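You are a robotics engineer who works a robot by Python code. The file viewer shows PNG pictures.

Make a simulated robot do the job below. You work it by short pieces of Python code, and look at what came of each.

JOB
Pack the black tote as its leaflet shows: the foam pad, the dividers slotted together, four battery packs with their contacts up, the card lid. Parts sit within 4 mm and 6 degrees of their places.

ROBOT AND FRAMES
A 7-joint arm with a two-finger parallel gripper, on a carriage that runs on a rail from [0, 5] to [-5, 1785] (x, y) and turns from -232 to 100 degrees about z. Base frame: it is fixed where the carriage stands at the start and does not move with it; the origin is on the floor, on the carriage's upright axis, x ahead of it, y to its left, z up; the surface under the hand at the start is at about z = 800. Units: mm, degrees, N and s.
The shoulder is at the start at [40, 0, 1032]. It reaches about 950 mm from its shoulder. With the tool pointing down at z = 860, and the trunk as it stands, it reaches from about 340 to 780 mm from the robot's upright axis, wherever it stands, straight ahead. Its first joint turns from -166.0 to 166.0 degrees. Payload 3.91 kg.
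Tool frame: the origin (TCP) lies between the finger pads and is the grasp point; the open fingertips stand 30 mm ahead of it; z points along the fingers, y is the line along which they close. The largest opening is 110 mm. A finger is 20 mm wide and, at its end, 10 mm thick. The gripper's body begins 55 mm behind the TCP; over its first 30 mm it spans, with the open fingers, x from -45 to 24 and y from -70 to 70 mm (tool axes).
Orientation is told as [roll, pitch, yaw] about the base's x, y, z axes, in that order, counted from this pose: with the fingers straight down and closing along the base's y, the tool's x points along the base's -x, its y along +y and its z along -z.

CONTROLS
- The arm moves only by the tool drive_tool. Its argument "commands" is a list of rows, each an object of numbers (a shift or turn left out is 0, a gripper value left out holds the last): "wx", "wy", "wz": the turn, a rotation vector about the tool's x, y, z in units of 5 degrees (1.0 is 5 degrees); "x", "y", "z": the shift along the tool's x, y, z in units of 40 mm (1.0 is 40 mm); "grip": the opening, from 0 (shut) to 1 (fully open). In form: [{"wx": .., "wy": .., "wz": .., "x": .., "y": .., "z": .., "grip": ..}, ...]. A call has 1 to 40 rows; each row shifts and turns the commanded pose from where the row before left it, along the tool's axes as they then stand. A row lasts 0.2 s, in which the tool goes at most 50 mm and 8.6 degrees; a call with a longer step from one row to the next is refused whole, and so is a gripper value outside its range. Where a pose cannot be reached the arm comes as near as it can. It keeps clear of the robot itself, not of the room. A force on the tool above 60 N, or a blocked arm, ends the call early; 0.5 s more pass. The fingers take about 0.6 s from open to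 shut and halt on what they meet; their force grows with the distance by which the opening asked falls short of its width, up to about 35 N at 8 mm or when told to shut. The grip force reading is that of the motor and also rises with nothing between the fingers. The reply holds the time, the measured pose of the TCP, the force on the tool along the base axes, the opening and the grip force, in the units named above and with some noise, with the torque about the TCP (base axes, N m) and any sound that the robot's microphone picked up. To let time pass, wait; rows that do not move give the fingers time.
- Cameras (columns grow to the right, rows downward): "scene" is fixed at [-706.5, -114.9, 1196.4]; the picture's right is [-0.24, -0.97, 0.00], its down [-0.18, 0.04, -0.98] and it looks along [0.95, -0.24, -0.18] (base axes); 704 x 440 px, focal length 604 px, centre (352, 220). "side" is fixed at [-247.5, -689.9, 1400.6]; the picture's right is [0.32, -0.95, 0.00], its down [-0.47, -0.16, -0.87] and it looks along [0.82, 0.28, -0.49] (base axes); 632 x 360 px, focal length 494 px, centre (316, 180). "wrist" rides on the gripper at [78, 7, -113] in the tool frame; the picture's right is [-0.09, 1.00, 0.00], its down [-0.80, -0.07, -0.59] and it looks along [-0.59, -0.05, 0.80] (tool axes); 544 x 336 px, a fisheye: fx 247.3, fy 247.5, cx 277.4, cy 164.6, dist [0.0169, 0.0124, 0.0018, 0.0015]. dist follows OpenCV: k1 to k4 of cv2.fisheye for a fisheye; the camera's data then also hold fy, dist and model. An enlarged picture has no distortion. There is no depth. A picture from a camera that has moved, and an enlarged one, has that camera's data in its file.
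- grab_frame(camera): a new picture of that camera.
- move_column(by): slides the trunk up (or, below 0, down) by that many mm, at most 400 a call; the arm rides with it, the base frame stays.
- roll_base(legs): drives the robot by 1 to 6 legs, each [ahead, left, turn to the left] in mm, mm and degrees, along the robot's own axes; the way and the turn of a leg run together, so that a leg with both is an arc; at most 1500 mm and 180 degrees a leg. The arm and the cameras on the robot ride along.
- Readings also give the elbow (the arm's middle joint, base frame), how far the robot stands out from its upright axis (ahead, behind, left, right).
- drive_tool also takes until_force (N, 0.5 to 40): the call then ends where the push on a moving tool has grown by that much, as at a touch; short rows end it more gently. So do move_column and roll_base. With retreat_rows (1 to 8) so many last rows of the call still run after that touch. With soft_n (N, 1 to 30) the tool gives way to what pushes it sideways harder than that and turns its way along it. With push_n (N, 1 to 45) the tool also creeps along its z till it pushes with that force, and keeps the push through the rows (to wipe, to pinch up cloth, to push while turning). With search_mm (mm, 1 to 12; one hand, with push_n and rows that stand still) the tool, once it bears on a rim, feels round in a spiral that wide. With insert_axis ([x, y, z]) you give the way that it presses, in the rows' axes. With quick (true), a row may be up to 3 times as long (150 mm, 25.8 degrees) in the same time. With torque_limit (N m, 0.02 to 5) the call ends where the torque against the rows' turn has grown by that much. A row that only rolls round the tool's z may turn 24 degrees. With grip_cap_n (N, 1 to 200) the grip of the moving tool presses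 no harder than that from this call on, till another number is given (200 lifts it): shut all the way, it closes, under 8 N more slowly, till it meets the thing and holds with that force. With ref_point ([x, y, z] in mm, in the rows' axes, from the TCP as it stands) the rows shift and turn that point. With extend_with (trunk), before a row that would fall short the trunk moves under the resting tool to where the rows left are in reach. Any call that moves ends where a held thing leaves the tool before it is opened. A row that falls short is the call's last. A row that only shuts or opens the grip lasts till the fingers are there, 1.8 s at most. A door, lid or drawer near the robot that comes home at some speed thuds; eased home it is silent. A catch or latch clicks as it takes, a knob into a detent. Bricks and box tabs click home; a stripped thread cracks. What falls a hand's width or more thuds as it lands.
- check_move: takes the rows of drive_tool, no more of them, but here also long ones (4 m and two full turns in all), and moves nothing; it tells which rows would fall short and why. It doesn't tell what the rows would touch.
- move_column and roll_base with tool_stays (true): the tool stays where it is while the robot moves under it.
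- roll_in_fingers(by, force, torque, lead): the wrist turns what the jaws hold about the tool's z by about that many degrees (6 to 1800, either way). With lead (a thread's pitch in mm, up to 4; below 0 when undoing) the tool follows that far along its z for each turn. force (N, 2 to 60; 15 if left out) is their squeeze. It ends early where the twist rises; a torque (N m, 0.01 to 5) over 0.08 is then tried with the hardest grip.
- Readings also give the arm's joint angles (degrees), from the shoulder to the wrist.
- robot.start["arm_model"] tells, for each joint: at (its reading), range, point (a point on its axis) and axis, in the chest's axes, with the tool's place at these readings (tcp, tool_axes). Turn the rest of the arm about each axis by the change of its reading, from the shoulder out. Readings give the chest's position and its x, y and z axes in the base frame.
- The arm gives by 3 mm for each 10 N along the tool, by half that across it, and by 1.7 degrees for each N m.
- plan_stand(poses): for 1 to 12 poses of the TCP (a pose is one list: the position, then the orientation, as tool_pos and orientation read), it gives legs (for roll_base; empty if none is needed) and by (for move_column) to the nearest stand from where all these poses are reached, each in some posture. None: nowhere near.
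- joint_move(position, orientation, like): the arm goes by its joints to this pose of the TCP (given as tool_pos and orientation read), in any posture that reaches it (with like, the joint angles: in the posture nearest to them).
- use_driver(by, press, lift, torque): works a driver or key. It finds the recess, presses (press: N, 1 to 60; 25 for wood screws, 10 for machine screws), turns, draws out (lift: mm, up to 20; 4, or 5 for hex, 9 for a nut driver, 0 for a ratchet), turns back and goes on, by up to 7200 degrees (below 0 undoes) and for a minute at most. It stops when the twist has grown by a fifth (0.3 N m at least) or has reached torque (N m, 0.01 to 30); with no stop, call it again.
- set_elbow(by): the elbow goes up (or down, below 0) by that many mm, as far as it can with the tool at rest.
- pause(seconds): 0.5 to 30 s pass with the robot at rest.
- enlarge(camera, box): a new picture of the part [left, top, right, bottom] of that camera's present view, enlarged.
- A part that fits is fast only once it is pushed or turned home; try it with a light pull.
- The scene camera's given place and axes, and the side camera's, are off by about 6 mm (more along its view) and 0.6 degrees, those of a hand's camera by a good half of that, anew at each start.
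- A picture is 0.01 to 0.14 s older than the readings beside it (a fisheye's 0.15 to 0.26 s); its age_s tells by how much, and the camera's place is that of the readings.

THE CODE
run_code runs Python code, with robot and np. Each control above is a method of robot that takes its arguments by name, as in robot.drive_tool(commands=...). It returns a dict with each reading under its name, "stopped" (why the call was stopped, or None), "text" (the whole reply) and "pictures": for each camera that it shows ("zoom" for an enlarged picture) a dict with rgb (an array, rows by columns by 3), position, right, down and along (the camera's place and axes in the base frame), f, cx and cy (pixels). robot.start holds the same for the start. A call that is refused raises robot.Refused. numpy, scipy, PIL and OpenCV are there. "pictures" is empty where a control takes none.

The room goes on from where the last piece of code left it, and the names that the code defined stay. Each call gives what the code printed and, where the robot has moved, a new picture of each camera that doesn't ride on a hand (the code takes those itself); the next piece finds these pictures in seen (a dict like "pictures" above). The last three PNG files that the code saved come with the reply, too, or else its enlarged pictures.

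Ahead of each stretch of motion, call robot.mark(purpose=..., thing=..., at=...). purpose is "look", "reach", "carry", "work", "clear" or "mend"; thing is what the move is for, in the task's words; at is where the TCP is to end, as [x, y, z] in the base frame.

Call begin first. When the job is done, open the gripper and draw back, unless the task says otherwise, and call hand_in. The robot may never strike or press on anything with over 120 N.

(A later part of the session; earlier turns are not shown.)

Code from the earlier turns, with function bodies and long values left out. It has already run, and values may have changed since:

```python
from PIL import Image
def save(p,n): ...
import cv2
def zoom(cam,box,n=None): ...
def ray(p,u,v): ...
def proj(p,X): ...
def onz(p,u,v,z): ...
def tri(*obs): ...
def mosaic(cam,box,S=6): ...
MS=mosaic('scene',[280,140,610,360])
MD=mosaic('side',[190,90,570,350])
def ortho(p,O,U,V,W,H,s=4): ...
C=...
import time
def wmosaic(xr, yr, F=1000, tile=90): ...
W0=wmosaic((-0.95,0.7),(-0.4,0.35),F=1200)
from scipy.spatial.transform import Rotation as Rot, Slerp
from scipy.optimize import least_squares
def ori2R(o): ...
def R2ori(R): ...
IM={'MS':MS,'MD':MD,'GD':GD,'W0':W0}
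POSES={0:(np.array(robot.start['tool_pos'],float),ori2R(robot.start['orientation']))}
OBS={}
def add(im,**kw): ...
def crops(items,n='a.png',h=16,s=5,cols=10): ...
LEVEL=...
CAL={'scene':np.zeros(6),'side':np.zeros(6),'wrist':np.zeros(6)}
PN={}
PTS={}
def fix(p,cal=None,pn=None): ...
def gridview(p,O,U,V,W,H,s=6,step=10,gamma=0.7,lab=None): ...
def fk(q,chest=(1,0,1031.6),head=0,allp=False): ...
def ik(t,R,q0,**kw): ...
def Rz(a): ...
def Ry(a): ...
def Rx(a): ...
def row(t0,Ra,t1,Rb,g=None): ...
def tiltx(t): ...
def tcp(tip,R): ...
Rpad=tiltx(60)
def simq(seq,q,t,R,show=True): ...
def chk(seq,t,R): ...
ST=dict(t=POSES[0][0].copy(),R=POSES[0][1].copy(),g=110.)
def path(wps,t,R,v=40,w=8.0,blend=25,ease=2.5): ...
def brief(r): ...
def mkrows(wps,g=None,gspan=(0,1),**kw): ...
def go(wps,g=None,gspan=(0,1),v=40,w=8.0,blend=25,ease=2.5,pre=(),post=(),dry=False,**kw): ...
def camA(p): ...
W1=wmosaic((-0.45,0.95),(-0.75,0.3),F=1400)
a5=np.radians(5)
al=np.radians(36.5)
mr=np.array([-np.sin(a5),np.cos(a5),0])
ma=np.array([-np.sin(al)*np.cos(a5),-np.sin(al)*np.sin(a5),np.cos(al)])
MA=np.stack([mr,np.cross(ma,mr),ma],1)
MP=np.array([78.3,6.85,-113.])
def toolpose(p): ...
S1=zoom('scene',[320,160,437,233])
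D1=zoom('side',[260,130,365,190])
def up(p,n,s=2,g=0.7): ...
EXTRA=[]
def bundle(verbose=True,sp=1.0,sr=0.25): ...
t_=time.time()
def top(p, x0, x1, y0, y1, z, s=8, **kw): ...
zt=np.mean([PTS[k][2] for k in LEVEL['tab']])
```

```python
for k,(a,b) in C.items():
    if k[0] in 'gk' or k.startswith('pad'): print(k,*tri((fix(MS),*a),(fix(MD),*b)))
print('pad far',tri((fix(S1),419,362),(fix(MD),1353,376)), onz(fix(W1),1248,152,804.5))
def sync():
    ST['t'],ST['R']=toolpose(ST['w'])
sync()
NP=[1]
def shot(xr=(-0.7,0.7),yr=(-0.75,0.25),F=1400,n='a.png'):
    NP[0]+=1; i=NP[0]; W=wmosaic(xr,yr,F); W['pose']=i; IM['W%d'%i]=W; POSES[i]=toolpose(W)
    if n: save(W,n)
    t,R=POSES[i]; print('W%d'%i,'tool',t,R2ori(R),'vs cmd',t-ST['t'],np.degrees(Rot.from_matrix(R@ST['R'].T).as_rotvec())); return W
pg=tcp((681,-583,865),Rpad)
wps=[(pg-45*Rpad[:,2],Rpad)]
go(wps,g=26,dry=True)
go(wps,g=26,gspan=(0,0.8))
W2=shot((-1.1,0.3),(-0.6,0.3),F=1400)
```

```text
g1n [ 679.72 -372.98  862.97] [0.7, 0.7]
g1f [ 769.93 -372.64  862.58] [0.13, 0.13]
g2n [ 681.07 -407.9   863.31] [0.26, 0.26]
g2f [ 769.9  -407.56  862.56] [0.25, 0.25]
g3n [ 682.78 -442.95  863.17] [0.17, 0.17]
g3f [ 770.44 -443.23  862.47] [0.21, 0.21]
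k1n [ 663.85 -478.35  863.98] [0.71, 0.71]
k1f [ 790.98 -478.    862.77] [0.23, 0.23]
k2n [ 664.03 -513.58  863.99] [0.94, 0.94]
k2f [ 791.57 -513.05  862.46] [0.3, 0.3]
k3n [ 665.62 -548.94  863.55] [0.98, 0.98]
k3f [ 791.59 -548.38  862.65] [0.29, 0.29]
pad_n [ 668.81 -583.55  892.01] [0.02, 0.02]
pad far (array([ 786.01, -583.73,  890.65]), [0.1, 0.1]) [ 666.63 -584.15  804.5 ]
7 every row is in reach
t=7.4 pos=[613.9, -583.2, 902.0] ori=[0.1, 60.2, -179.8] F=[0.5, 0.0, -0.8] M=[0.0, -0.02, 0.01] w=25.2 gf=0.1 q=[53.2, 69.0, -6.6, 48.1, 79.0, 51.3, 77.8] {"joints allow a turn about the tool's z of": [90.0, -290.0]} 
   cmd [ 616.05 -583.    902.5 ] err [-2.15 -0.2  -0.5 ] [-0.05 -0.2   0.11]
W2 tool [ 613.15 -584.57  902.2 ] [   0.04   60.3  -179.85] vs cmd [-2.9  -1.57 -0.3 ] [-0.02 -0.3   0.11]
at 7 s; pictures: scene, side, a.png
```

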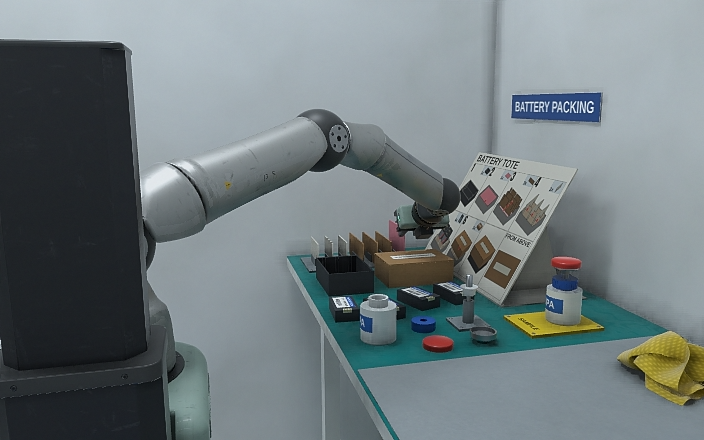

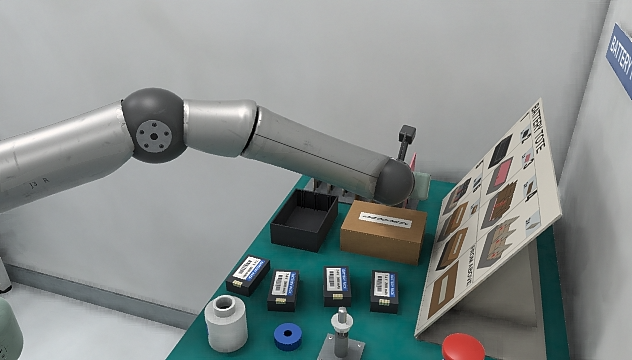

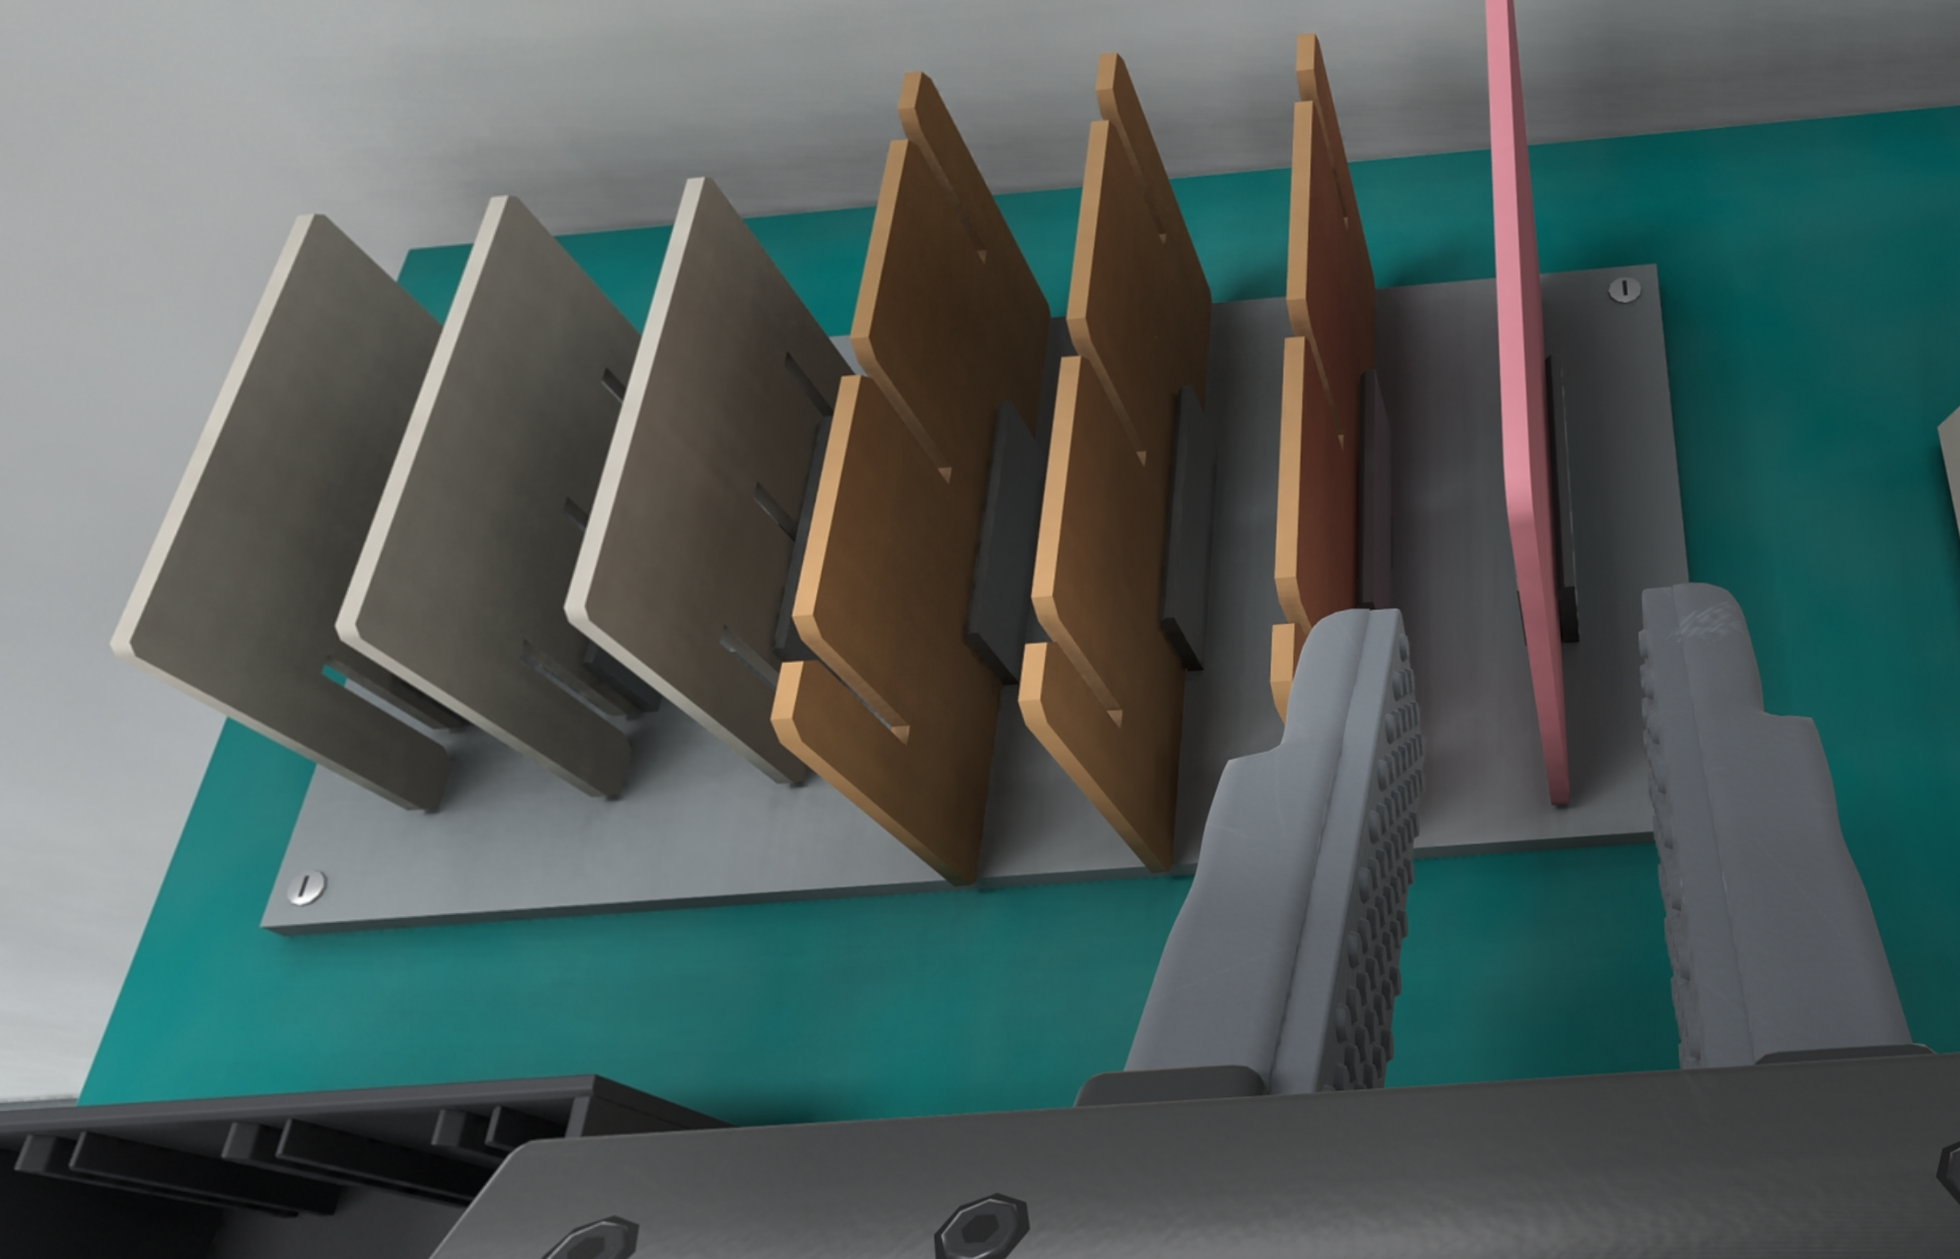

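```python
add('W2',rs_nl=(305,886),rk_nl=(260,927),table=(409,249),rs_fr=(1625,288),tote_fr=(595,1074),rk_fr=(1656,264),T_s3=(981,1229))
add('MD',rk_fr=(1400,574))
md={'k1':[(848,445),(934,283),(1012,131),(1041,86)],'k2':[(1084,483),(1163,318),(1234,165),(1258,119)],'k3':[(1325,522),(1395,354),(1458,199),(1481,151)]}
w2={'k1':[(804,661),(860,376),(909,140),(922,72)],'k2':[(1045,643),(1081,356),(1108,121),(1118,53)],'k3':[(1295,624),(1305,337),(1312,101),(1316,34)]}
for k in md:
    for i in range(4):
        OBS[('MD',k+'_%d'%i)]=(670+md[k][i][0]/2.5,360+md[k][i][1]/2.5); OBS[('W2',k+'_%d'%i)]=w2[k][i]
LEVEL['brown']=[k+'_%d'%i for k in md for i in range(4)]; LEVEL['rack']=['rk_nl','rk_fr']
bundle(('T_f','tote','table','r','k'))
def sidev(p,x0,x1,z0,z1,y,s=8,**kw): return gridview(p,np.array([x0,y,z1],float),np.array([1.,0,0]),np.array([0,0,-1.]),x1-x0,z1-z0,s,**kw)
p=fix(W2)
zb=np.mean([PTS[k][2] for k in LEVEL['brown']])
Image.fromarray(top(p,650,800,-600,-360,zb,s=6)).save('a.png')
Image.fromarray(np.vstack([sidev(p,650,800,798,868,PTS['k1_1'][1]),sidev(p,650,800,798,868,PTS['k1_1'][1]+35),sidev(p,650,800,798,868,PTS['k1_1'][1]+105)])).save('b.png')
print('pad bottom near',onz(p,1560,802,804.5),'top',onz(p,1518,495,892),onz(p,1499,0,892))
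```

```text
D1 rms 1.05 []
GD rms 0.62 []
MD rms 0.48 []
MS rms 0.71 []
S1 rms 1.43 [('T_fpn', array([-0.2, -4.6]))]
S1b rms 0.62 []
W0 rms 0.64 []
W1 rms 0.53 []
W2 rms 0.33 []
scene [ 0.51  4.18 10.42 -0.38 -0.21  0.37]
side [ 4.03  5.14  1.55 -0.06  0.08 -0.02]
wrist [ 0.76 -2.38  2.09  0.22  0.26 -0.09]
pose 0 [-0.1   0.59  0.59  0.   -0.03 -0.19]
pose 1 [-2.05 -1.68  0.33 -0.25  0.05  0.32]
pose 2 [ 1.58  0.71  0.42 -0.03 -0.3  -0.03]
T_fmf [ -9.57 -55.74  29.33]
T_fmn [  9.57 -55.78  29.52]
T_fpf [-9.65 55.94 29.5 ]
T_fpn [ 9.57 55.89 29.66]
k1_0 [ 665.87 -481.11  864.28]
k1_1 [ 717.55 -480.8   864.34]
k1_2 [ 769.73 -480.81  864.33]
k1_3 [ 786.64 -480.8   864.38]
k2_0 [ 665.81 -515.68  864.35]
k2_1 [ 717.79 -515.82  864.37]
k2_2 [ 769.79 -515.53  864.37]
k2_3 [ 786.75 -515.82  864.36]
k3_0 [ 665.85 -550.82  864.36]
k3_1 [ 717.8  -550.77  864.38]
k3_2 [ 770.05 -550.5   864.36]
k3_3 [ 786.82 -550.81  864.37]
rk_fr [ 788.35 -610.13  805.52]
rk_nl [ 657.19 -348.62  805.47]
rs_fr [ 780.39 -603.09  807.39]
rs_nl [ 664.33 -355.58  806.47]
table [ 832.17 -319.33  800.61]
tote_bnl [ 471.74 -356.29  800.65]
tote_bnr [ 471.84 -452.97  800.64]
tote_fl [ 612.9  -356.3   848.37]
tote_fr [ 612.69 -452.62  848.48]
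tote_nl [ 472.39 -356.05  848.43]
tote_nr [ 471.95 -452.87  848.51]
{'tab': 800.63, 'tote': 848.45, 'lid': 853.21, 'bat': 823.29, 'leaf': 1065.37, 'scr': 806.73, 'ys': 807.65, 'brown': 864.35, 'rack': 805.49}
pad bottom near [ 664.94 -583.94  804.5 ] top [ 662.95 -583.91  892.  ] [ 751.02 -584.29  892.  ]
at 7 s; pictures: a.png, b.png
```

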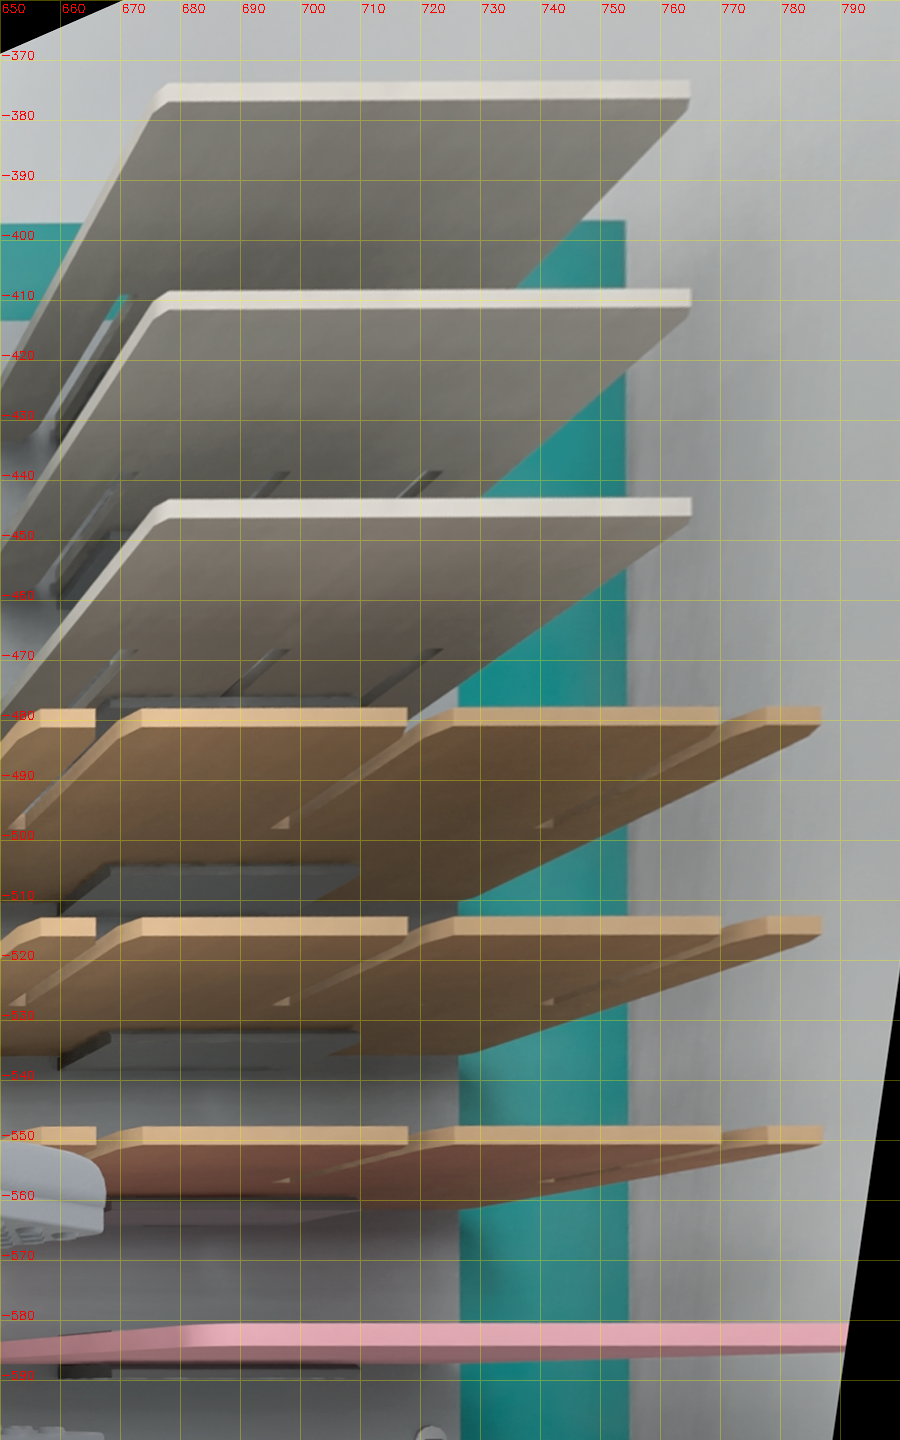

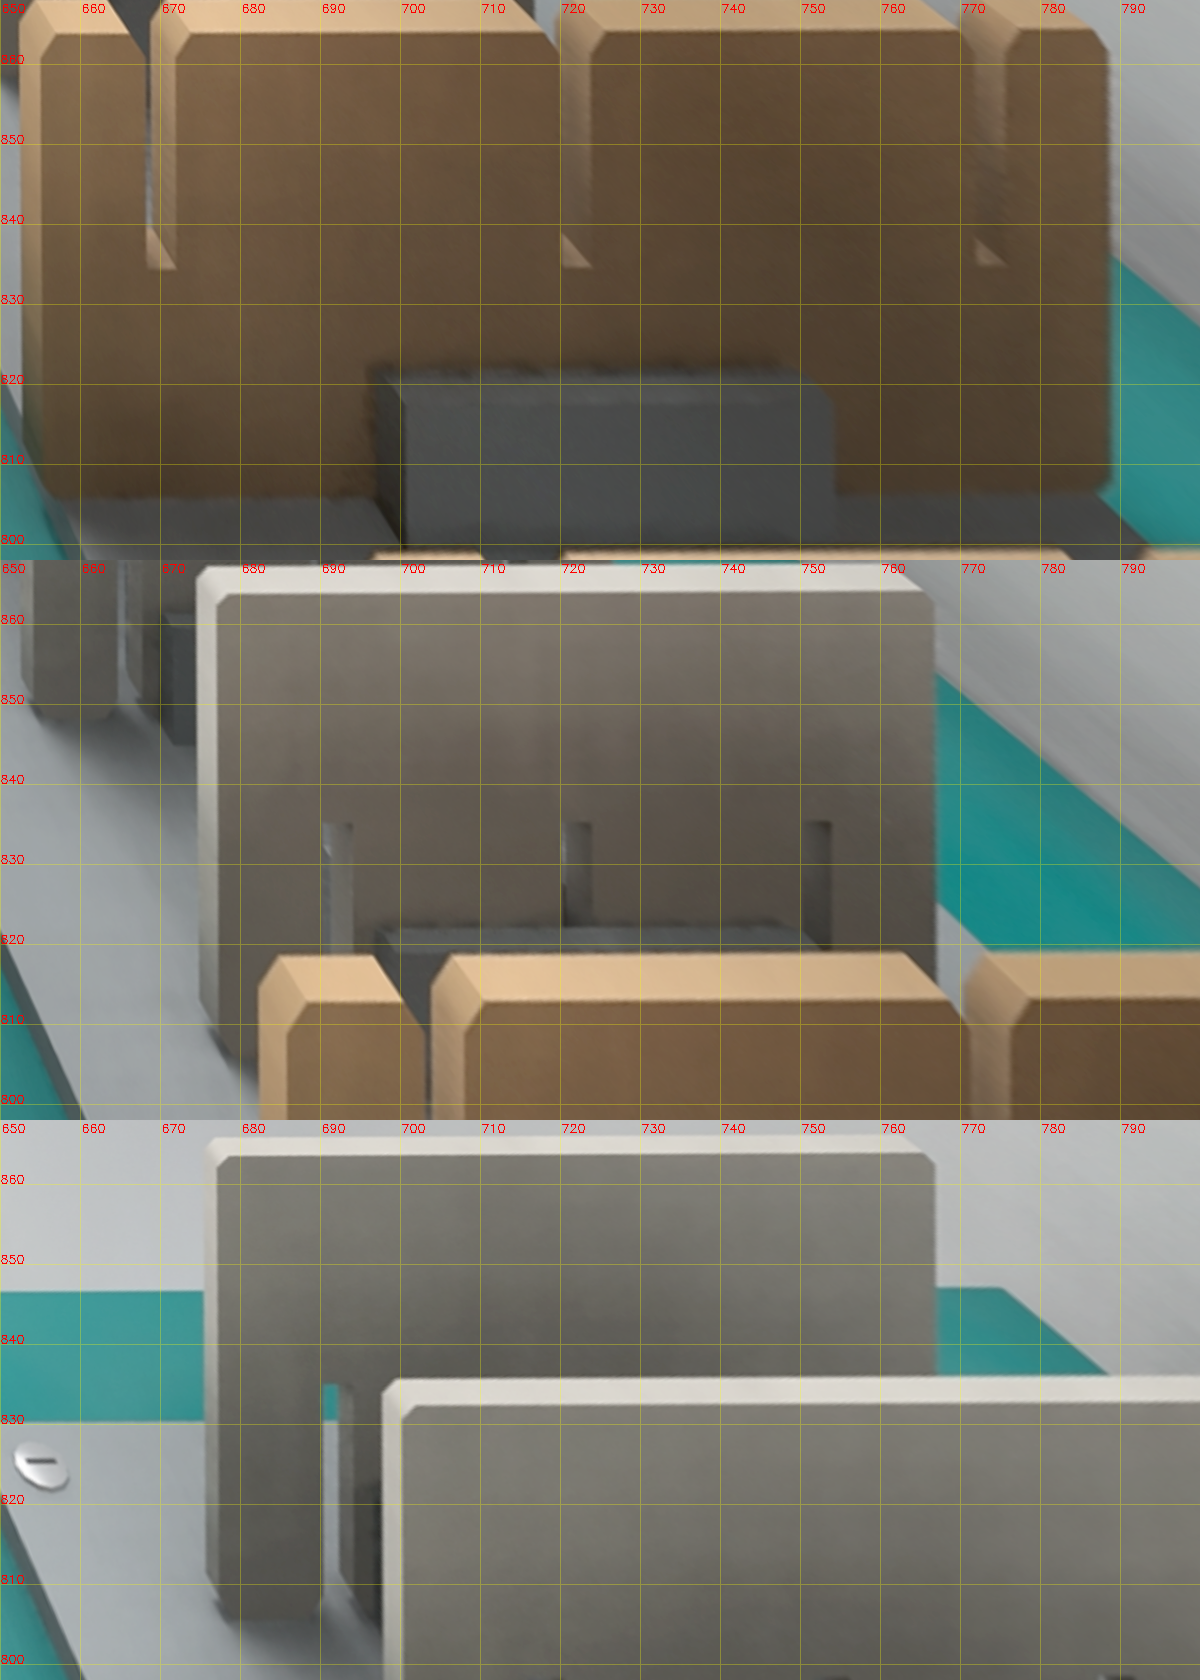

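```python
def truepose(i):
    t,R=POSES[i]; e=PN[i]; return t+e[:3],Rot.from_rotvec(np.radians(e[3:])).as_matrix()@R
ST['t'],ST['R']=truepose(2); print(ST['t'],R2ori(ST['R'])); tt,RR=fk(ST['r']['joint angles']); print('fk',tt,R2ori(RR))
pg=tcp((675.5,-584,866.5),Rpad)
robot.mark(purpose='reach',thing='foam pad',at=[float(x) for x in pg])
r=go([(pg,Rpad)],v=18,ease=2,post=[dict(grip=0.0)],grip_cap_n=18)
W3=shot((-0.4,0.4),(-0.9,0.2),F=900)
```

```text
[ 614.73 -583.87  902.62] [   0.1    60.6  -179.83]
fk [ 615.7  -583.7   902.15] [   0.38   60.25 -179.47]
t=9.7 pos=[649.5, -582.8, 881.9] ori=[-0.2, 59.6, 179.6] F=[0.1, 0.5, -0.3] M=[0.03, -0.01, 0.03] w=2.1 gf=33.5 q=[51.1, 76.5, -8.1, 35.8, 76.7, 50.5, 85.5] {"joints allow a turn about the tool's z of": [80.0, -260.0]} 
   cmd [ 649.52 -584.    881.5 ] err [-0.02  1.2   0.4 ] [ 0.1   0.4  -0.23]
W3 tool [ 649.6  -583.94  881.04] [ -0.22  59.84 179.58] vs cmd [ 0.08  0.06 -0.46] [ 0.11  0.16 -0.23]
at 10 s; pictures: scene, side, a.png
```

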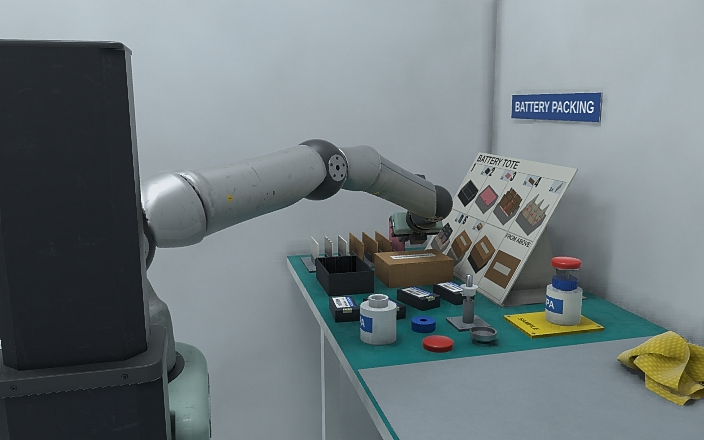

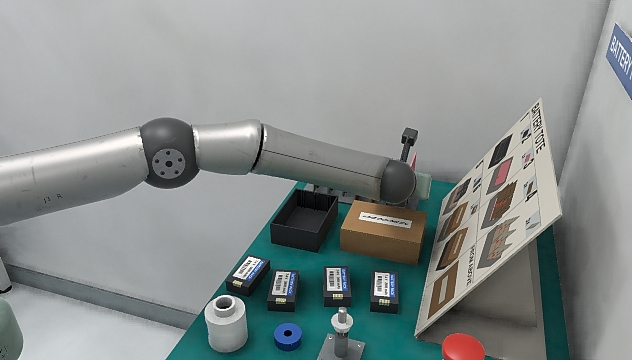

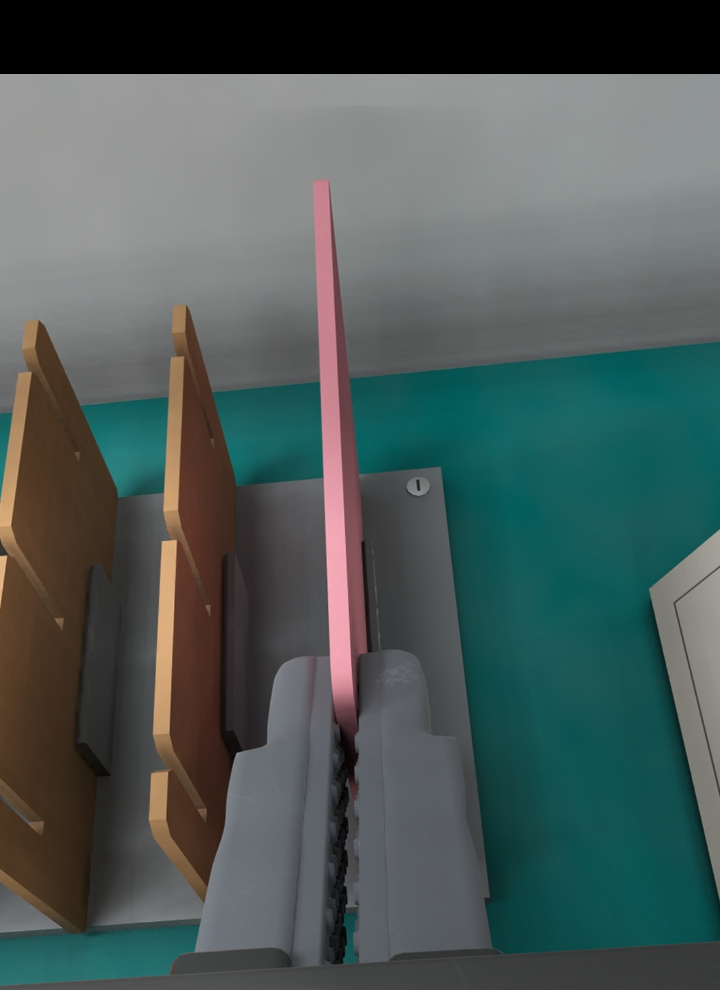

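```python
def pnp(W,pts,sp=1.5,sr=0.4,setst=True):
    i=W['pose']; X=np.array([PTS[k] if isinstance(k,str) else k for k,_ in pts]); u=np.array([v for _,v in pts],float)
    t,R=POSES[i]; e0=np.concatenate([ST['t']-t,np.degrees(Rot.from_matrix(ST['R']@R.T).as_rotvec())])*0.7
    s=least_squares(lambda e:np.concatenate([(proj(fix(W,pn={i:e}),X)-u).ravel()/0.7,(e-e0)/([sp]*3+[sr]*3)]),e0)
    PN[i]=s.x; t,R=truepose(i)
    print('pnp res',(s.fun[:-6]*0.7).round(1),'\n true',t,R2ori(R),'vs cmd',t-ST['t'],np.degrees(Rot.from_matrix(R@ST['R'].T).as_rotvec()))
    if setst: ST['t'],ST['R']=t,R
    return t,R
pnp(W3,list(dict(rs_fr=(418.5,485.5),rk_fr=(441.5,467),k3_0=(168,770.5),k3_1=(176.5,541),k3_2=(184,357),k3_3=(186.5,305),k2_2=(31,373),k2_3=(40,321)).items()))
def boxpts(lo,hi,step=8):
    g=[np.linspace(l,h,max(2,int(np.ceil((h-l)/step))+1)) for l,h in zip(lo,hi)]
    P=np.stack(np.meshgrid(*g,indexing='ij'),-1).reshape(-1,3)
    return P[(np.isclose(P,lo)|np.isclose(P,hi)).any(1)]
def toolpts(g):
    h=g/2; F=[]
    for s in (1,-1):
        for lo,hi in (((-10,h,6),(10,h+11,30)),((-10,h,-45),(10,h+15,6)),((-12,h+3,-70),(12,h+17,-45))): F.append(boxpts(lo,hi,3)*[1,s,1])
    return {'fingers':np.vstack(F),'body':np.vstack([boxpts((-25,-59,-105),(25,59,-55)),boxpts((-47,-20,-98),(-24,20,-55))]),'cam':boxpts((62,-12,-148),(110,26,-100)),'wrist':boxpts((-42,-42,-245),(42,42,-105),12)}
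print('bottle',tri((fix(MS),590,941),(fix(W0),1288,506)),'pump',tri((fix(MS),1135,806),(fix(MD),914,1318)))
WORLD={'table':((-500,-900,700),(832,-319,800.6)),'lid':((493.5,-642,800),(601,-490,853.3)),'browns':((655,-551,800),(789,-478,864.4)),'greys':((677,-446,800),(767,-373,864.4)),
'tote_n':((472,-453,800),(475,-356,848.5)),'tote_f':((610,-453,800),(613,-356,848.5)),'tote_l':((472,-359,800),(613,-356,848.5)),'tote_r':((472,-453,800),(613,-450,848.5)),
'bottle':((175,-425,800),(240,-360,885)),'pump':((233,-584,800),(270,-548,895)),'wall':((850,-900,0),(900,0,2000)),
'b1':((317,-388,800),(401,-337,823.3)),'b2':((298,-469,800),(388,-404,823.3)),'b3':((337,-553,800),(428,-484,823.3)),'b4':((351,-630,800),(440,-569,823.3))}
def clear(wps,g=None,held=None,thr=15,start=None,**kw):
    t,R=start or (ST['t'],ST['R']); pts,_=path(wps,t,R,**kw); pts=[(t,R)]+pts; D=[]
    for (a,Ra),(b,Rb) in zip(pts[:-1],pts[1:]):
        sl=Slerp([0,1],Rot.from_matrix([Ra,Rb]))
        for s in (0.25,0.5,0.75,1): D.append((a+(b-a)*s,sl(s).as_matrix()))
    T=toolpts(ST['g'] if g is None else g)
    if held is not None: T['held']=held
    out={}
    for n,P in T.items():
        X=np.stack([P@R.T+t for t,R in D])
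        for k,(lo,hi) in WORLD.items():
            q=np.maximum(np.array(lo)-X,X-np.array(hi)); d=np.linalg.norm(np.maximum(q,0),axis=2)+np.minimum(q.max(2),0); d=d.min(1)
            if d.min()<thr: out[n+'/'+k]=(round(float(d.min()),1),round(float(d.argmin()+1)/len(D),2))
        d=((X[...,1]+664)*0.866+(X[...,2]-807)*0.5); d=np.where(X[...,0]>310,d,99).min()
        if d<thr: out[n+'/leaflet']=round(float(d),1)
    print('rows',len(pts)-1,'clearance',out)
def intool(X): return (np.array(X,float)-ST['t'])@ST['R']
HP=intool(boxpts((661.2,-585.5,805.5),(783.4,-582.5,893.5),3)); foot=intool((783.4,-584,849.5)); Rg=ST['R'].copy()
def layR(th): return Ry(th)@Rx(-90)@Rg
def laypose(f,th): R=layR(th); return np.array(f)-R@foot,R
t0=ST['t']
hov=laypose((598,-404.5,862),45); print(hov[0])
wps=[(t0+[0,0,35],None),(t0+[-15,0,88],None),((570,-480,975),Ry(12)@Rx(-50)@Rg),hov]
clear(wps,g=3,held=HP); go(wps,dry=True)
simq(wps,np.array(ST['r']['joint angles']),ST['t'],ST['R'])
fin=laypose((603,-404.5,805),45)
clear([fin],g=3,held=HP,start=hov)
```

```text
pnp res [-0.  -0.2 -0.7 -0.2 -0.5  0.8  0.6 -0.9 -0.3 -0.4  0.7  0.5  0.3  0.
 -0.2  0.2] 
 true [ 649.19 -584.2   881.53] [ -0.6   60.29 179.15] vs cmd [-0.33 -0.2   0.03] [ 0.3  -0.29 -0.33]
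bottle (array([ 223.43, -389.79,  875.7 ]), [0.67, 0.67]) pump (array([ 250.66, -564.17,  893.49]), [0.45, 0.45])
[ 503.24 -372.47  957.05]
rows 17 clearance {'held/table': (8.8, 0.01), 'held/browns': (14.9, 0.74), 'held/tote_l': (12.5, 1.0), 'held/tote_r': (12.5, 1.0)}
17 every row is in reach
Traceback (most recent call last):
  File "code22", line 49, in <module>
    simq(wps,np.array(ST['r']['joint angles']),ST['t'],ST['R'])
    ~~~~^^^^^^^^^^^^^^^^^^^^^^^^^^^^^^^^^^^^^^^^^^^^^^^^^^^^^^^
  File "code13", line 17, in simq
    p=np.array(p,float); sl=Slerp([0,1],Rot.from_matrix([R,Rn])); e=0
                                        ~~~~~~~~~~~~~~~^^^^^^^^
ValueError: setting an array element with a sequence. The requested array has an inhomogeneous shape after 1 dimensions. The detected shape was (2,) + inhomogeneous part.
at 10 s; pictures: scene, side
```

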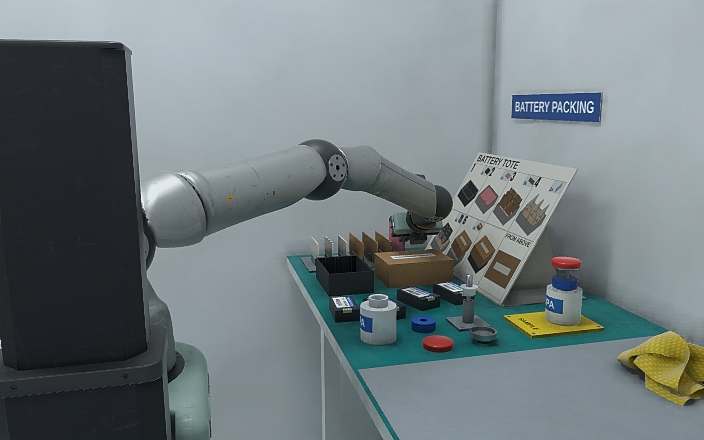

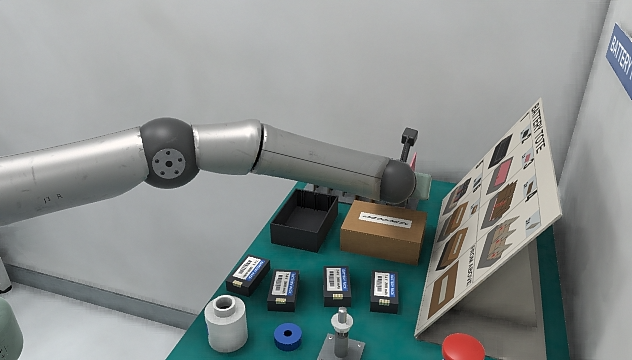

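```python
def simp(wps,every=3,q=None,start=None,**kw):
    t,R=start or (ST['t'],ST['R']); pts,_=path(wps,t,R,**kw); q=np.array(ST['r']['joint angles']) if q is None else q; Q=[q]
    for i,(p,Rn) in enumerate(pts):
        q,e=ik(p,Rn,q); Q.append(q)
        if i%every==every-1 or i==len(pts)-1: print(' ',i,q.round(),round(e,1))
    print(' max step',np.abs(np.diff(Q,axis=0)).max(0).round(),'travel',np.abs(np.diff(Q,axis=0)).sum(0).round()); return q
simp(wps)
R2=Ry(45)@Rx(90)@Rg
simp([(t0+[0,0,35],None),(t0+[-15,0,88],None),((570,-500,975),Ry(12)@Rx(50)@Rg),(np.array((598,-404.5,862))-R2@foot,R2)])
fin=laypose((603,-404.5,805),45)
clear([fin],g=3,held=HP,start=hov)
```

```text
2 [51. 67. -9. 43. 76. 52. 87.] 0.0
  5 [48. 50. -6. 72. 83. 36. 52.] 0.0
  8 [ 41.  40. -10.  93. 115.  28.   1.] 0.0
  11 [ 29.  35. -21. 106. 128.  27. -29.] 0.0
  14 [ 12.  32. -36. 116. 137.  25. -55.] 0.0
  16 [  3.  32. -43. 120. 142.  25. -65.] 0.0
 max step [ 6.  6.  5. 10. 14.  6. 18.] travel [ 48.  45.  44.  84.  68.  31. 154.]
  2 [51. 67. -9. 42. 75. 54. 89.] 0.0
  5 [ 52.  62. -10.  49.  73.  64. 108.] 0.0
  8 [ 53.  59. -10.  55.  72.  74. 125.] 0.0
  11 [ 51.  55. -13.  65.  70.  77. 144.] 0.0
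  14 [ 49.  52. -16.  72.  67.  80. 164.] 0.0
  16 [ 48.  51. -17.  74.  66.  82. 172.] 0.0
 max step [1. 4. 1. 3. 1. 4. 7.] travel [ 7. 26. 11. 38. 11. 32. 86.]
rows 3 clearance {'held/table': (3.3, 1.0), 'held/tote_f': (5.9, 1.0), 'held/tote_l': (1.5, 0.42), 'held/tote_r': (1.5, 0.33)}
at 10 s; pictures: none, as the robot has not moved
```

```python
robot.mark(purpose='carry',thing='foam pad',at=[float(x) for x in fin[0]])
r=go(wps,w=7.5)
W4=shot((-0.8,0.6),(-0.75,0.25),F=1100)
def fshot(cam,X,size=None,n=None,s=2):
    b=robot.start['pictures'][cam]; b['cam']=cam; u=proj(fix(b),X); H,W=b['rgb'].shape[:2]; k=size or 6
    z=zoom(cam,[float(u[0]-W/k/2),float(u[1]-H/k/2),float(u[0]+W/k/2),float(u[1]+H/k/2)]); z.update(cam=cam,pose=NP[0])
    if n: up(z,n,s)
    return z
D4=fshot('side',(545,-404,875),4,'b.png')
```

```text
t=14.0 pos=[502.6, -372.1, 957.4] ori=[48.7, -20.7, -111.7] F=[-0.7, 0.4, -0.6] M=[-0.03, 0.02, 0.0] w=2.1 gf=18.4 q=[7.1, 30.9, -38.1, 120.0, 144.8, 22.6, -70.1] {"joints allow a turn about the tool's z of": [260.0, -190.0]} 
   cmd [ 503.24 -372.47  957.05] err [-0.64  0.37  0.35] [-0.27  0.68  0.37]
W4 tool [ 502.34 -371.22  955.8 ] [  48.66  -20.62 -111.74] vs cmd [-0.89  1.25 -1.25] [-0.18  0.69  0.31]
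at 14 s; pictures: scene, side, a.png, b.png
```

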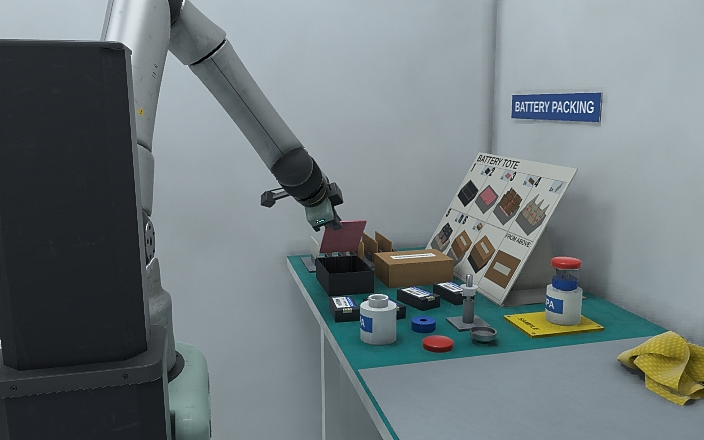

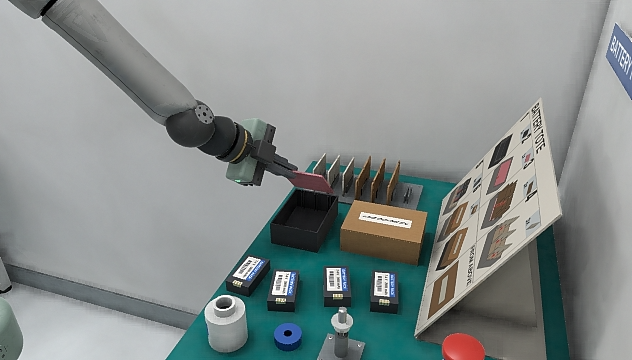

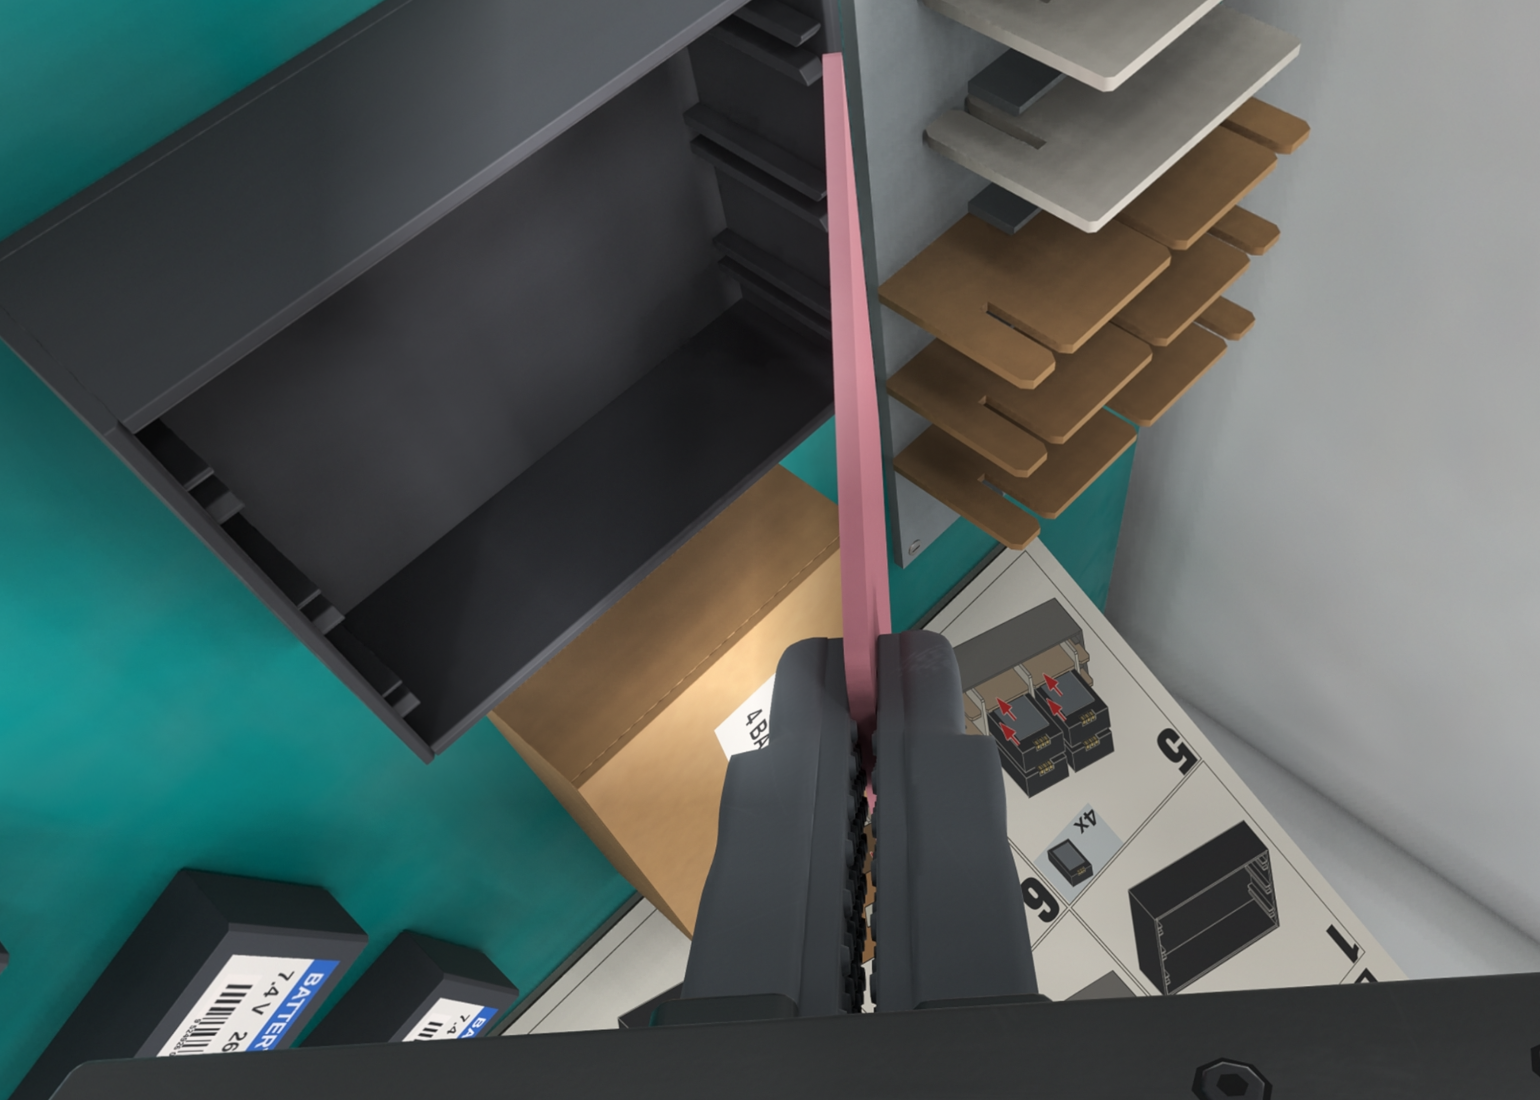

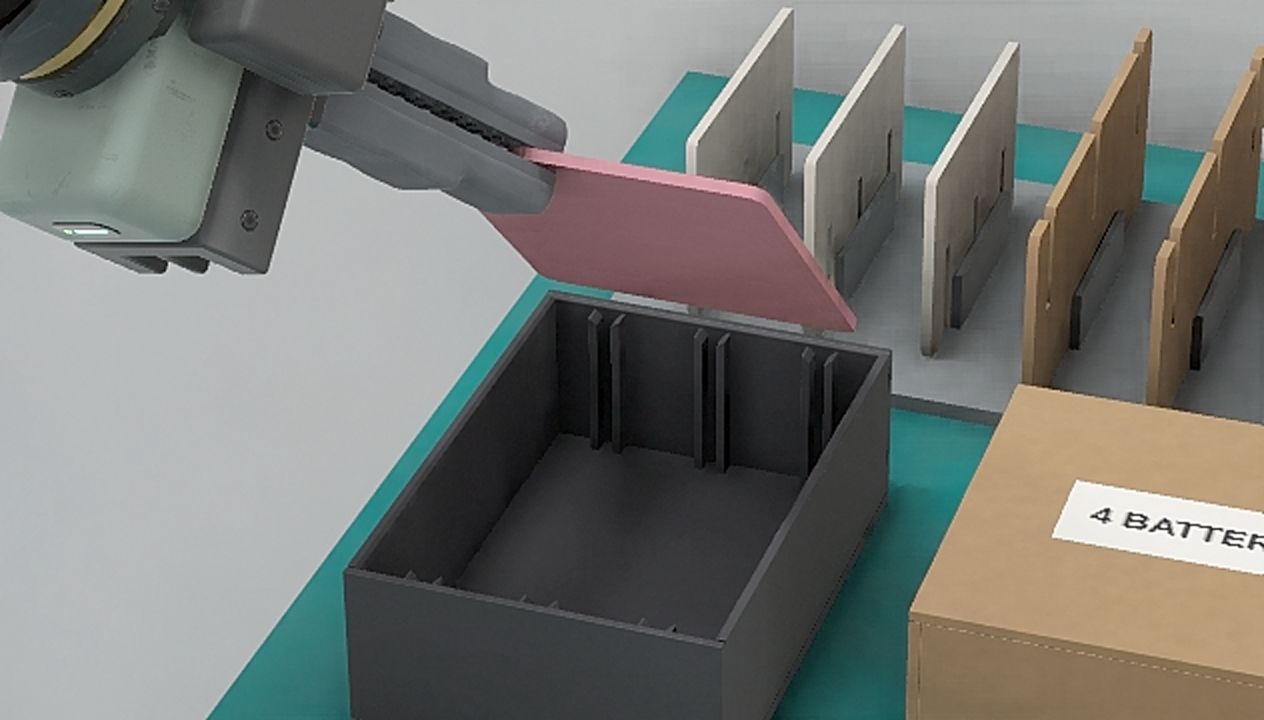

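```python
from scipy.spatial import ConvexHull
from scipy.ndimage import map_coordinates, gaussian_filter
def sil_edges(p,V):
    h=ConvexHull(proj(p,V)).vertices; return [(h[i],h[(i+1)%len(h)]) for i in range(len(h))]
def edgefit(ims,model,x0,sig,edges=None,feat=None,rng=(12,6,3,3),step=7,thr=2.5,masks=None,draw=None,polar=False,cams=None,zoomd=1):
    # model(x)-> vertices (N,3); edges: None (silhouette) or fn(p,V,i)->pairs; cams(x)-> list of cameras
    x=np.array(x0,float); cams=cams or (lambda x,F=[fix(p) for p in ims]:F)
    Fs=[gaussian_filter(np.atleast_3d((feat or (lambda a:255*(a/255)**0.6))(p['rgb'].astype(float))),(0.7,0.7,0)) for p in ims]
    for rg in rng:
        V=model(x); M=[]
        for i,p in enumerate(cams(x)):
            E=sil_edges(p,V) if edges is None else edges(p,V,i); u=proj(p,V); A=[];B=[];S=[]
            for a,b in E:
                L=np.linalg.norm(u[b]-u[a]); n=int(min(L,3000)/step)
                if n<2: continue
                for s in (np.arange(n)+0.5)/n: A.append(a);B.append(b);S.append(s)
            A,B,S=np.array(A),np.array(B),np.array(S)[:,None]; c=u[A]*(1-S)+u[B]*S; d=u[B]-u[A]; d/=np.linalg.norm(d,axis=1)[:,None]; nn=np.stack([d[:,1],-d[:,0]],1)
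            H,W=Fs[i].shape[:2]; ok=(c[:,0]>rg+2)&(c[:,0]<W-rg-2)&(c[:,1]>rg+2)&(c[:,1]<H-rg-2)
            if masks and masks[i] is not None: ok&=masks[i][c[:,1].clip(0,H-1).astype(int),c[:,0].clip(0,W-1).astype(int)]==0
            ts=np.arange(-rg-1,rg+1.01,0.25); q=c[:,None]+ts[None,:,None]*nn[:,None]
            pr=np.stack([map_coordinates(Fs[i][...,k],[q[...,1]-.5,q[...,0]-.5],order=1,mode='nearest') for k in range(Fs[i].shape[2])],-1)
            g=(pr[:,8:]-pr[:,:-8])/2; g=-g[...,0] if polar else np.linalg.norm(g,axis=2); tt=ts[4:-4]
            j=(g*(1-0.3*(tt/rg)**2)).argmax(1); ok&=(g[np.arange(len(j)),j]>thr)&(j>0)&(j<len(tt)-1)
            M.append((A[ok],B[ok],(c+tt[j][:,None]*nn)[ok]))
        def f(x,parts=False):
            V=model(x); r=[]
            for p,(A,B,m) in zip(cams(x),M):
                u=proj(p,V); d=u[B]-u[A]; d/=np.linalg.norm(d,axis=1)[:,None]; r.append((m-u[A])[:,0]*d[:,1]-(m-u[A])[:,1]*d[:,0])
            if parts: return r
            r=np.concatenate(r); sc=max(0.6,rg/6); r=np.sign(r)*sc*np.sqrt(np.log1p((r/sc)**2))
            return np.concatenate([r*0.6,(x-x0)/sig])
        so=least_squares(f,x); x=so.x
    print('fit',x,'sd',np.sqrt(np.diag(np.linalg.inv(so.jac.T@so.jac))),[(len(r),int((np.abs(r)<1).sum())) for r in f(x,True)])
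    if draw:
        V=model(x); T=[]
        for i,(p,(A,B,m)) in enumerate(zip(cams(x),M)):
            u=proj(p,V); H,W=p['rgb'].shape[:2]; lo=np.maximum(u.min(0)-40,0).astype(int); hi=np.minimum(u.max(0)+40,[W,H]).astype(int)
            k=min(600*zoomd/(hi[1]-lo[1]),700*zoomd/(hi[0]-lo[0])); im=cv2.resize((255*(p['rgb'][lo[1]:hi[1],lo[0]:hi[0]]/255.)**0.65).astype(np.uint8),None,fx=k,fy=k,interpolation=cv2.INTER_CUBIC)
            for a,b in (sil_edges(p,V) if edges is None else edges(p,V,i)):
                cv2.line(im,tuple((((u[a]-lo)*k-.5)*16).astype(int).tolist()),tuple((((u[b]-lo)*k-.5)*16).astype(int).tolist()),(255,255,0),1,cv2.LINE_AA,4)
            T.append(im)
        h=max(t.shape[0] for t in T); Image.fromarray(np.hstack([np.pad(t,((0,h-t.shape[0]),(0,4),(0,0))) for t in T])).save(draw)
    return x
def rv(a): return Rot.from_rotvec(np.radians(a)).as_matrix()
pnp(W4,list(dict(tote_nr=(431,764),tote_nl=(113,430),lid_nl=(581,793),lid_bnl=(486,712),b3_fl=(230,923),b4_fl=(440,972),rk_nr=(902,568)).items())[:6]+[((657.4,-610.3,805.5),(903,567))])
S4=fshot('scene',(545,-404,885),6)
def padV(L,H,rad=6):
    P=[]
    for cx,cy,a0 in((1,1,0),(-1,1,90),(-1,-1,180),(1,-1,270)):
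        for a in np.radians([a0,a0+30,a0+60,a0+90]):
            for z in(-1.5,1.5): P.append((cx*(L/2-rad)+rad*np.cos(a),cy*(H/2-rad)+rad*np.sin(a),z))
    return np.array(P)
c0=np.array((598,-404.5,862))+Ry(45)@[-61,0,0]
pm=lambda x: padV(x[6],x[7])@(rv(x[3:6])@Ry(45)).T+x[:3]
xp=edgefit([W4,D4,S4],pm,[*c0,0,0,0,122,88],[4,4,4,2,2,2,3,2],feat=lambda a:a[...,0]-a[...,1],polar=True,draw='a.png')
print('foot',xp[:3]+rv(xp[3:6])@Ry(45)@[xp[6]/2,0,0])
```

```text
pnp res [  0.6   1.4   3.    4.7   0.4  -1.9 -27.1 -33.9   6.2   6.3   8.9  10.2
   8.4  13.8] 
 true [ 503.98 -372.08  961.76] [  47.34  -19.5  -111.23] vs cmd [0.74 0.39 4.71] [1.31 1.43 0.39]
fit [ 556.16 -405.12  905.18    0.72   -0.07   -0.28  122.95   86.76] sd [0.23 0.11 0.15 0.16 0.1  0.15 0.5  0.22] [(89, 64), (51, 38), (91, 88)]
foot [ 599.69 -404.79  861.77]
at 14 s; pictures: a.png
```

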